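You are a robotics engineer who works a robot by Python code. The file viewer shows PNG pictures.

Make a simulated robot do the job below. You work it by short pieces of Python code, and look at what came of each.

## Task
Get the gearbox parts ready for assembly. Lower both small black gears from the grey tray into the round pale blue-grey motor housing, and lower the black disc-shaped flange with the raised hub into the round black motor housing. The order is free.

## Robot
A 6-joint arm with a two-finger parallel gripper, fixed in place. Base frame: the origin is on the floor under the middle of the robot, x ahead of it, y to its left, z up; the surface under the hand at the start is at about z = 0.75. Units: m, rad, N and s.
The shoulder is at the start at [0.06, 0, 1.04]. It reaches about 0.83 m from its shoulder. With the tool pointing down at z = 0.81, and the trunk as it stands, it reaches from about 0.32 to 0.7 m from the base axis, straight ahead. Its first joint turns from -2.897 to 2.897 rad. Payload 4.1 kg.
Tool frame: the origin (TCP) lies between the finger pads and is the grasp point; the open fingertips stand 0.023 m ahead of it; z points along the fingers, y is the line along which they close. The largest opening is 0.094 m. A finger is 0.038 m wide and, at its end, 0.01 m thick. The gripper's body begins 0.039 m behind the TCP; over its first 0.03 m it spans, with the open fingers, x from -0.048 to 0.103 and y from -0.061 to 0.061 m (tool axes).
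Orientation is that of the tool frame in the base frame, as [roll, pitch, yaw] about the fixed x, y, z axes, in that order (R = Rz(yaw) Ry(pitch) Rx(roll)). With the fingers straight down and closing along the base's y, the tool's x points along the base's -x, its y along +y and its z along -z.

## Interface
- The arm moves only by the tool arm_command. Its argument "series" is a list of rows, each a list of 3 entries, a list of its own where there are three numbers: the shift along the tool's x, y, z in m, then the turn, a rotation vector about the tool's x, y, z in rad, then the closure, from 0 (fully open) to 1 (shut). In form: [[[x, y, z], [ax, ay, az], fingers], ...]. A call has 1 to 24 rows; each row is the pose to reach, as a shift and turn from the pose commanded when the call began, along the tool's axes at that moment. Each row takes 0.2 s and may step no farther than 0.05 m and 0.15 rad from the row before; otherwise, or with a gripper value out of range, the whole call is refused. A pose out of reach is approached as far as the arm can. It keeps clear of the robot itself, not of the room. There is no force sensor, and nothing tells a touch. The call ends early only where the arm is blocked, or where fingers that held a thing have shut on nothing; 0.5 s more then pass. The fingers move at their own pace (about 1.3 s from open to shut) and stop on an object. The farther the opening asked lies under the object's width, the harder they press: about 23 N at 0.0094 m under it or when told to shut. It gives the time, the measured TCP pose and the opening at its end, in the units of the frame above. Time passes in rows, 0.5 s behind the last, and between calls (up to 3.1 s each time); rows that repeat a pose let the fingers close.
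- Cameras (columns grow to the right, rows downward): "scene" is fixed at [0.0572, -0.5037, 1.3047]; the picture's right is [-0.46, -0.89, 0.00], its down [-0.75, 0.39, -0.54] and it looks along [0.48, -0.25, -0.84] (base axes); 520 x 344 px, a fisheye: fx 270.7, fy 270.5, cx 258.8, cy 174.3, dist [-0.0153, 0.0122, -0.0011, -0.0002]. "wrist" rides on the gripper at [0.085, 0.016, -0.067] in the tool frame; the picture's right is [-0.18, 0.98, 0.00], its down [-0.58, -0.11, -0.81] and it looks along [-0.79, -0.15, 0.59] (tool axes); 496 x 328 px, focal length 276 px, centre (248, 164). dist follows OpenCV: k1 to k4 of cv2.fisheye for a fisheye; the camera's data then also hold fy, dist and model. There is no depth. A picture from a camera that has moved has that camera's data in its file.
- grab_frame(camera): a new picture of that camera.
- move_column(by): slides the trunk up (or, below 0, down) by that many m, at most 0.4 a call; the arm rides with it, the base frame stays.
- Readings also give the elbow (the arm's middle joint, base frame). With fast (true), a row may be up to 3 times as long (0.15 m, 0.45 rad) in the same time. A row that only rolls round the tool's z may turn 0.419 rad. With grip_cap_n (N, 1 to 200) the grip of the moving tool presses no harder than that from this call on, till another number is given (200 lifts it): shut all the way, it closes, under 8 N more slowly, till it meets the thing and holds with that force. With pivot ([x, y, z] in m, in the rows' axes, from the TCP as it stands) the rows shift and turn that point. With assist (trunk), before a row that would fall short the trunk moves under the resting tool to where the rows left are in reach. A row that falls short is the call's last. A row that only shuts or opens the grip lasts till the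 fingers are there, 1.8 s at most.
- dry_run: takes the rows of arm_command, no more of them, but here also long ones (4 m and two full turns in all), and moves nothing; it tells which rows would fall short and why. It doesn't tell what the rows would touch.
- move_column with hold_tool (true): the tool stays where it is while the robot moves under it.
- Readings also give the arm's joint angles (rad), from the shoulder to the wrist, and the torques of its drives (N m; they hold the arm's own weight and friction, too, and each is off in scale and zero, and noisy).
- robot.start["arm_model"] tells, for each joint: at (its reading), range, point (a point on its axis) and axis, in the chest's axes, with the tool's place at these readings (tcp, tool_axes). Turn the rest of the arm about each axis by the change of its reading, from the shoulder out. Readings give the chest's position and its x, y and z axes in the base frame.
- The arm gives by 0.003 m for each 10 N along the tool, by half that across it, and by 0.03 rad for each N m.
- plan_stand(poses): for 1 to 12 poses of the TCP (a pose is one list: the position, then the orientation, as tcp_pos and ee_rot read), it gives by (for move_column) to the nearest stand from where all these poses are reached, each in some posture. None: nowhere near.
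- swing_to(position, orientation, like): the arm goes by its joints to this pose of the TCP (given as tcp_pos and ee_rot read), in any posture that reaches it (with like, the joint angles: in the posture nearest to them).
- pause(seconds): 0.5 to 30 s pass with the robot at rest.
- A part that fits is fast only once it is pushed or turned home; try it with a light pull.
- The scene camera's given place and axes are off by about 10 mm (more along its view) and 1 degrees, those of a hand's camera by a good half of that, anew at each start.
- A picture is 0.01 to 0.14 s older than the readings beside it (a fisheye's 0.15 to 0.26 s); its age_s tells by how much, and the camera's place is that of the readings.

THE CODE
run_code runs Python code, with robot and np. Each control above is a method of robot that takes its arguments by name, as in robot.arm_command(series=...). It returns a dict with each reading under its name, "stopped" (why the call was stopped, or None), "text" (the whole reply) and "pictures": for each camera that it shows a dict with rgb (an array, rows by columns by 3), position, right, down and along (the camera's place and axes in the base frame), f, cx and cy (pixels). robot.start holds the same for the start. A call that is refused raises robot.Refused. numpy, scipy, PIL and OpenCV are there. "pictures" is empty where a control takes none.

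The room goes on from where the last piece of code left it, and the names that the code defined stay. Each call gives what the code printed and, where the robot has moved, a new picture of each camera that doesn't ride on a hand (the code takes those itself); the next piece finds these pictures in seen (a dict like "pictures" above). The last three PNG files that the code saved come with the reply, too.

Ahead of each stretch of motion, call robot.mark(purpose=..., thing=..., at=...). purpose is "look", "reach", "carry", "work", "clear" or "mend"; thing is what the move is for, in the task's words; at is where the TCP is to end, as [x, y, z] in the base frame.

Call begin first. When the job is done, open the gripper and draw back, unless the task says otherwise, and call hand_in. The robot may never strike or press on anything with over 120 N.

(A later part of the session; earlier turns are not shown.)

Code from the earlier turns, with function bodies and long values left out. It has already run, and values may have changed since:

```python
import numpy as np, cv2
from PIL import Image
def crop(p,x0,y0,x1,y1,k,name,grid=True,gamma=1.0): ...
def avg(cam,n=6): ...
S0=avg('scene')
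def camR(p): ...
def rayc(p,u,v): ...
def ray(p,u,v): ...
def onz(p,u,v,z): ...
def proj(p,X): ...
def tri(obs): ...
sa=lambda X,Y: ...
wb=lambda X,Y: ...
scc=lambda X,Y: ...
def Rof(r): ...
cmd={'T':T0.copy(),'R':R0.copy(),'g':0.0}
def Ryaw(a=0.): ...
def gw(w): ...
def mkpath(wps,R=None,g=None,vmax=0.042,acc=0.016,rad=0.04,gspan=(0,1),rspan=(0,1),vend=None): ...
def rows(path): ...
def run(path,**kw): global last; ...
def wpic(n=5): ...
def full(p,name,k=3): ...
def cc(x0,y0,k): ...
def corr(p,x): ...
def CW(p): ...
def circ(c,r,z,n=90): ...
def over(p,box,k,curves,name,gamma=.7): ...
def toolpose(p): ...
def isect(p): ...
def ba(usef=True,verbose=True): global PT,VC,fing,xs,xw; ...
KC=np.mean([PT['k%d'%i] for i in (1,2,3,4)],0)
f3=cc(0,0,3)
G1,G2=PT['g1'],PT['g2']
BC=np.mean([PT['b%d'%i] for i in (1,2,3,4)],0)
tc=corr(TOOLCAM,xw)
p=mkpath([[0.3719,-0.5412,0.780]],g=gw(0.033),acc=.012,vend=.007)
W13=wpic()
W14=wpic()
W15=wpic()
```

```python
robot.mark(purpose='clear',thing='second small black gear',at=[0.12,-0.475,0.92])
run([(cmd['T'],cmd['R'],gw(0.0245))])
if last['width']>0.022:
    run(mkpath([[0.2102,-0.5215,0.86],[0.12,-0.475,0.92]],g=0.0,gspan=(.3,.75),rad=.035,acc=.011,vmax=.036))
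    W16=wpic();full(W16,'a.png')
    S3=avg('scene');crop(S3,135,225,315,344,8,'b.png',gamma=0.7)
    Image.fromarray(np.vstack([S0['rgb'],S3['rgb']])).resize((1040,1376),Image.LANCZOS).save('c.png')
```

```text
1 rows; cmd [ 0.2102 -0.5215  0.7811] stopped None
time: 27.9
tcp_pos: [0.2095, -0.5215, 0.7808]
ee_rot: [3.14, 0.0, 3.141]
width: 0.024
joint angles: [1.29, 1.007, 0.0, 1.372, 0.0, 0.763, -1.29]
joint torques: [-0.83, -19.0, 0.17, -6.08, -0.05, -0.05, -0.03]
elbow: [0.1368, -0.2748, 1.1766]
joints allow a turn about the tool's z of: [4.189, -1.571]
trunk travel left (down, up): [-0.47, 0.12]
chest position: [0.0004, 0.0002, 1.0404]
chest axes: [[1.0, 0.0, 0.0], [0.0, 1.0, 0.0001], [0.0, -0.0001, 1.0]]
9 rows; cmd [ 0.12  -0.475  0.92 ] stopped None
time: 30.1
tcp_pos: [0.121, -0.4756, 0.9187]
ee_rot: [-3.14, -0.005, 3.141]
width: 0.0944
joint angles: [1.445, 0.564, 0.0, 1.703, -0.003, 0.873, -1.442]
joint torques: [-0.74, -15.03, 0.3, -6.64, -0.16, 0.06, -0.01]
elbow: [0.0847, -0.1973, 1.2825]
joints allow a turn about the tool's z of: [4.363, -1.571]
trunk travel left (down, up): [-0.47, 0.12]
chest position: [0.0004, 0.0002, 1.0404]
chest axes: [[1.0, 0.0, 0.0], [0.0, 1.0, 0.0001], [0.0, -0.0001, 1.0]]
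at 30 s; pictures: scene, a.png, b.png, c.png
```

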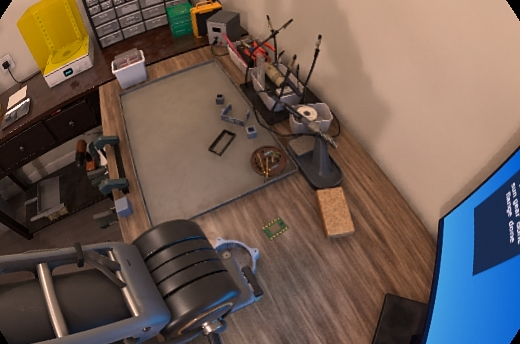

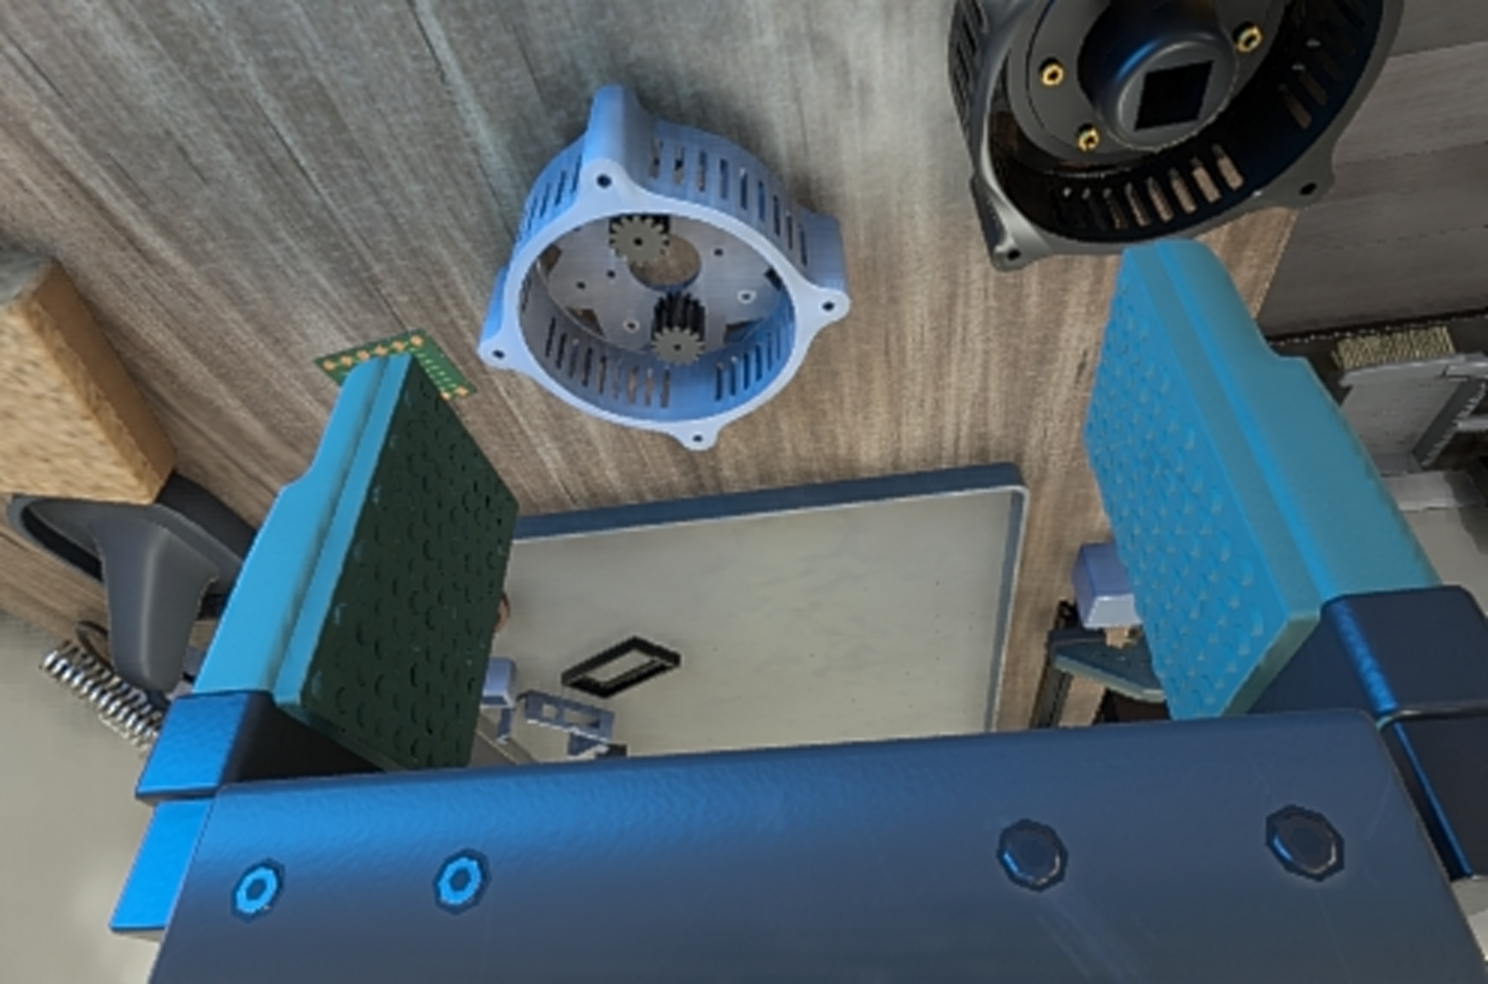

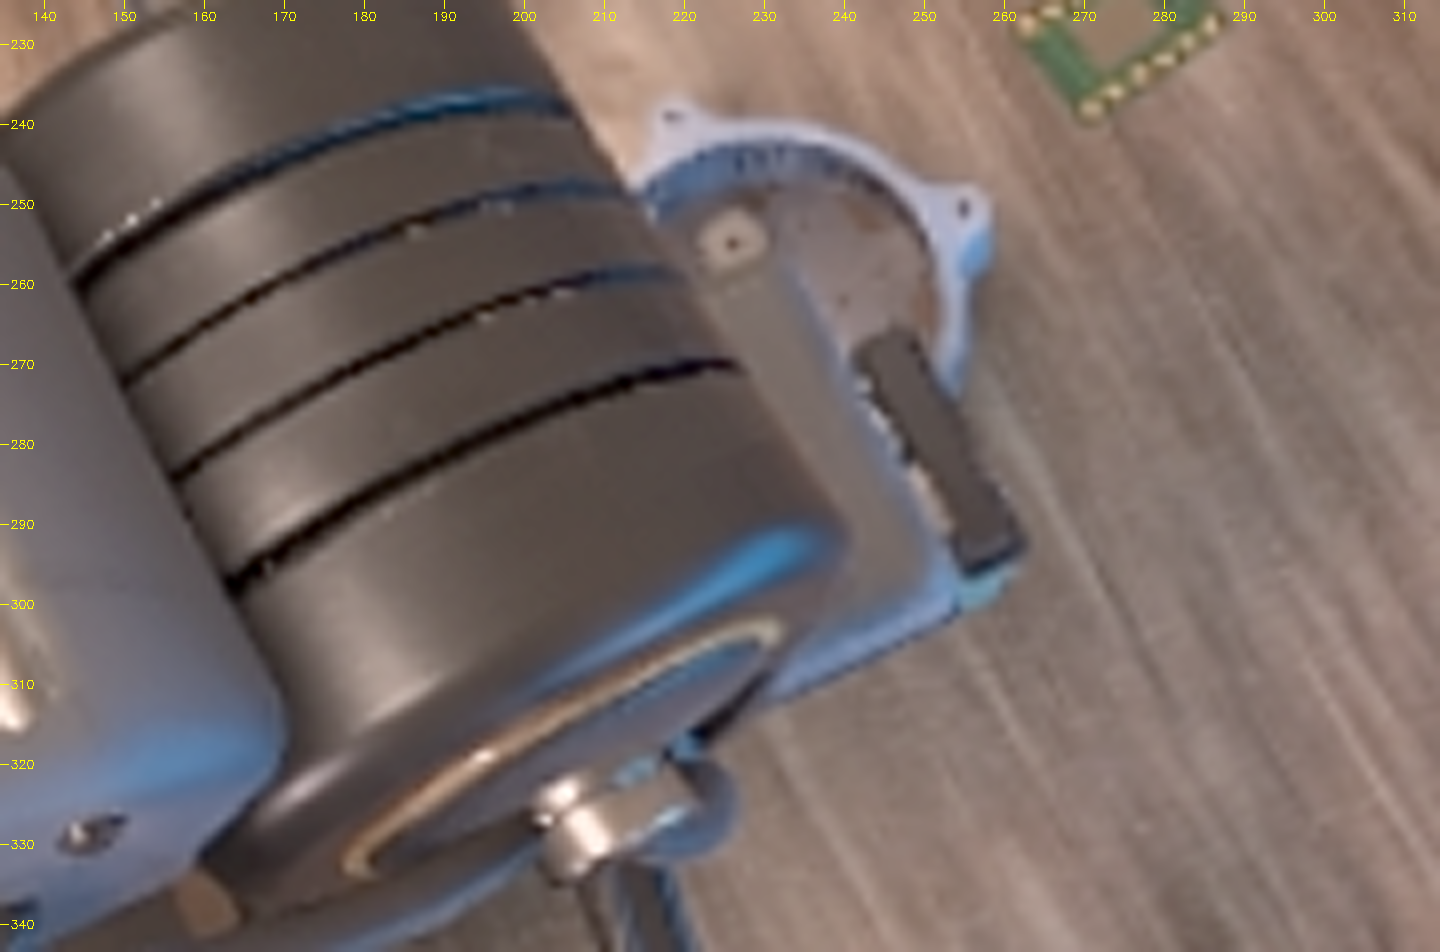

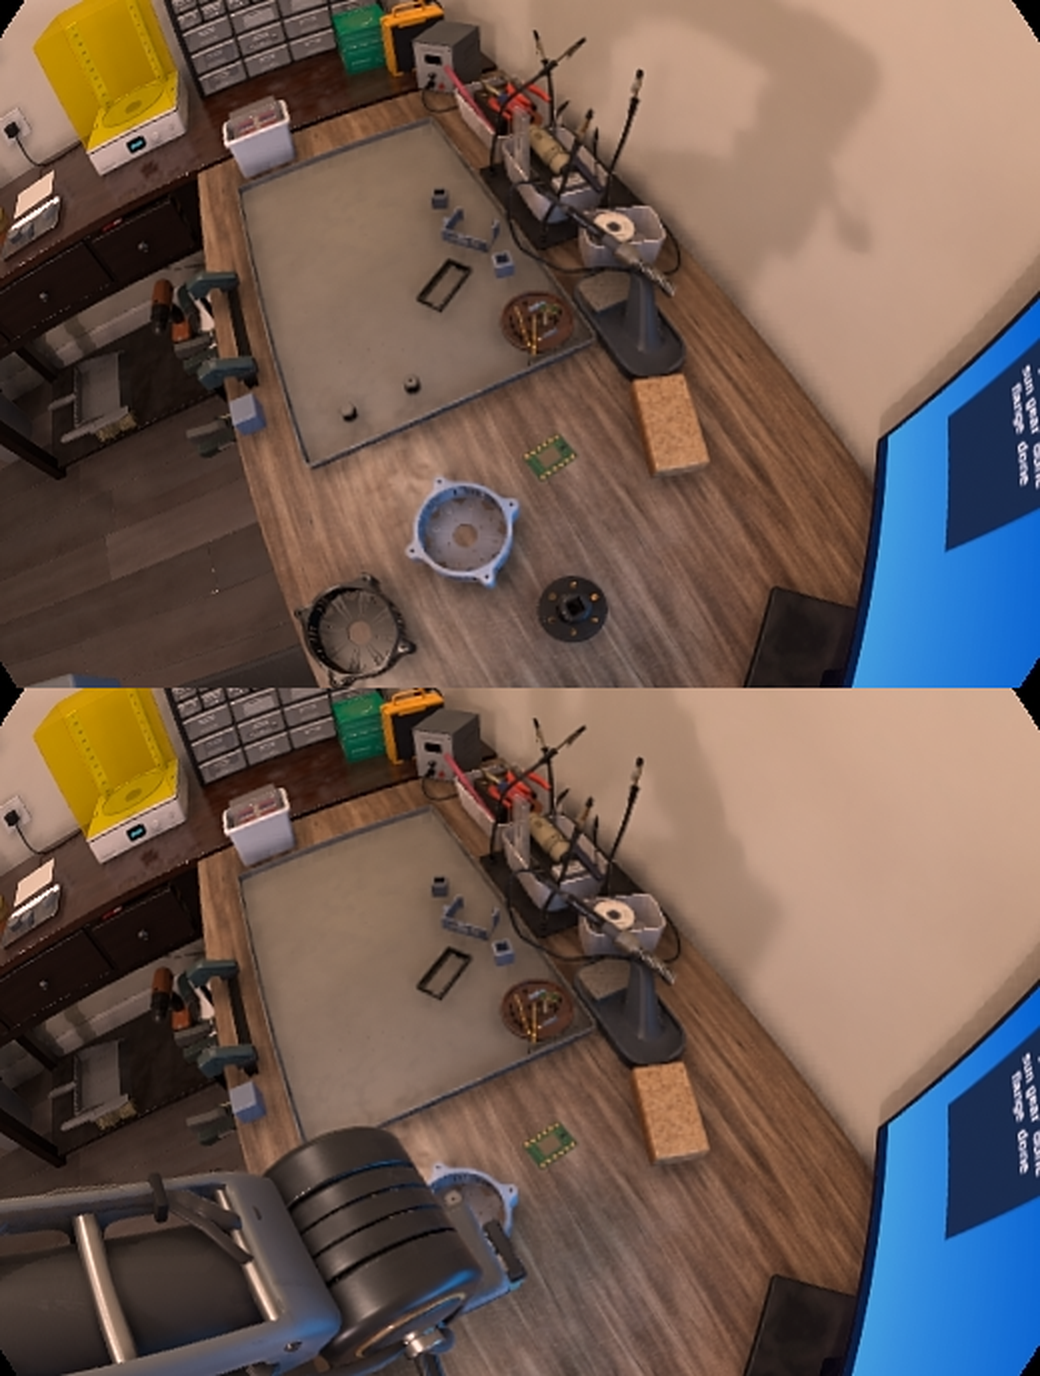

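```python
w=CW(W16)
for k,q in {'b3':(604,181),'b2':(498,354),'b1':(697,438),'b4':(828,306),'k1':(1014,255),'k4':(1309,189)}.items():
    print(k,onz(w,*f3(*q),PT[k][2])-PT[k])
for q in [(638,241),(677,347)]: print('gear rel. old centre',onz(w,*f3(*q),.7716)-BC)
sc_=corr(S3,xs)
print(onz(sc_,*sa(673,117),BC[2])-PT['b1'],onz(sc_,*sa(964,208),BC[2])-PT['b2'])
print('hub',tri([(w,f3(1175,95)),(sc_,sa(318,722))]),KC)
```

```text
b3 [ 0.0016 -0.      0.    ]
b2 [ 0.0016 -0.0001  0.    ]
b1 [0.0008 0.0003 0.    ]
b4 [0.0013 0.0001 0.    ]
k1 [-0.001   0.0002  0.    ]
k4 [-0.0008  0.0004  0.    ]
gear rel. old centre [-0.0221 -0.0005 -0.0142]
gear rel. old centre [ 0.0222  0.0001 -0.0142]
[ 0.0024  0.0001 -0.    ] [ 0.0024 -0.0005 -0.    ]
hub (array([ 0.1507, -0.3796,  0.785 ]), [array([-0.8,  0.3]), array([-0.2,  0.2])]) [ 0.1505 -0.3802  0.7855]
at 30 s; pictures: none, as the robot has not moved
```

Request:
hand_in()

```text
Handed in.
```

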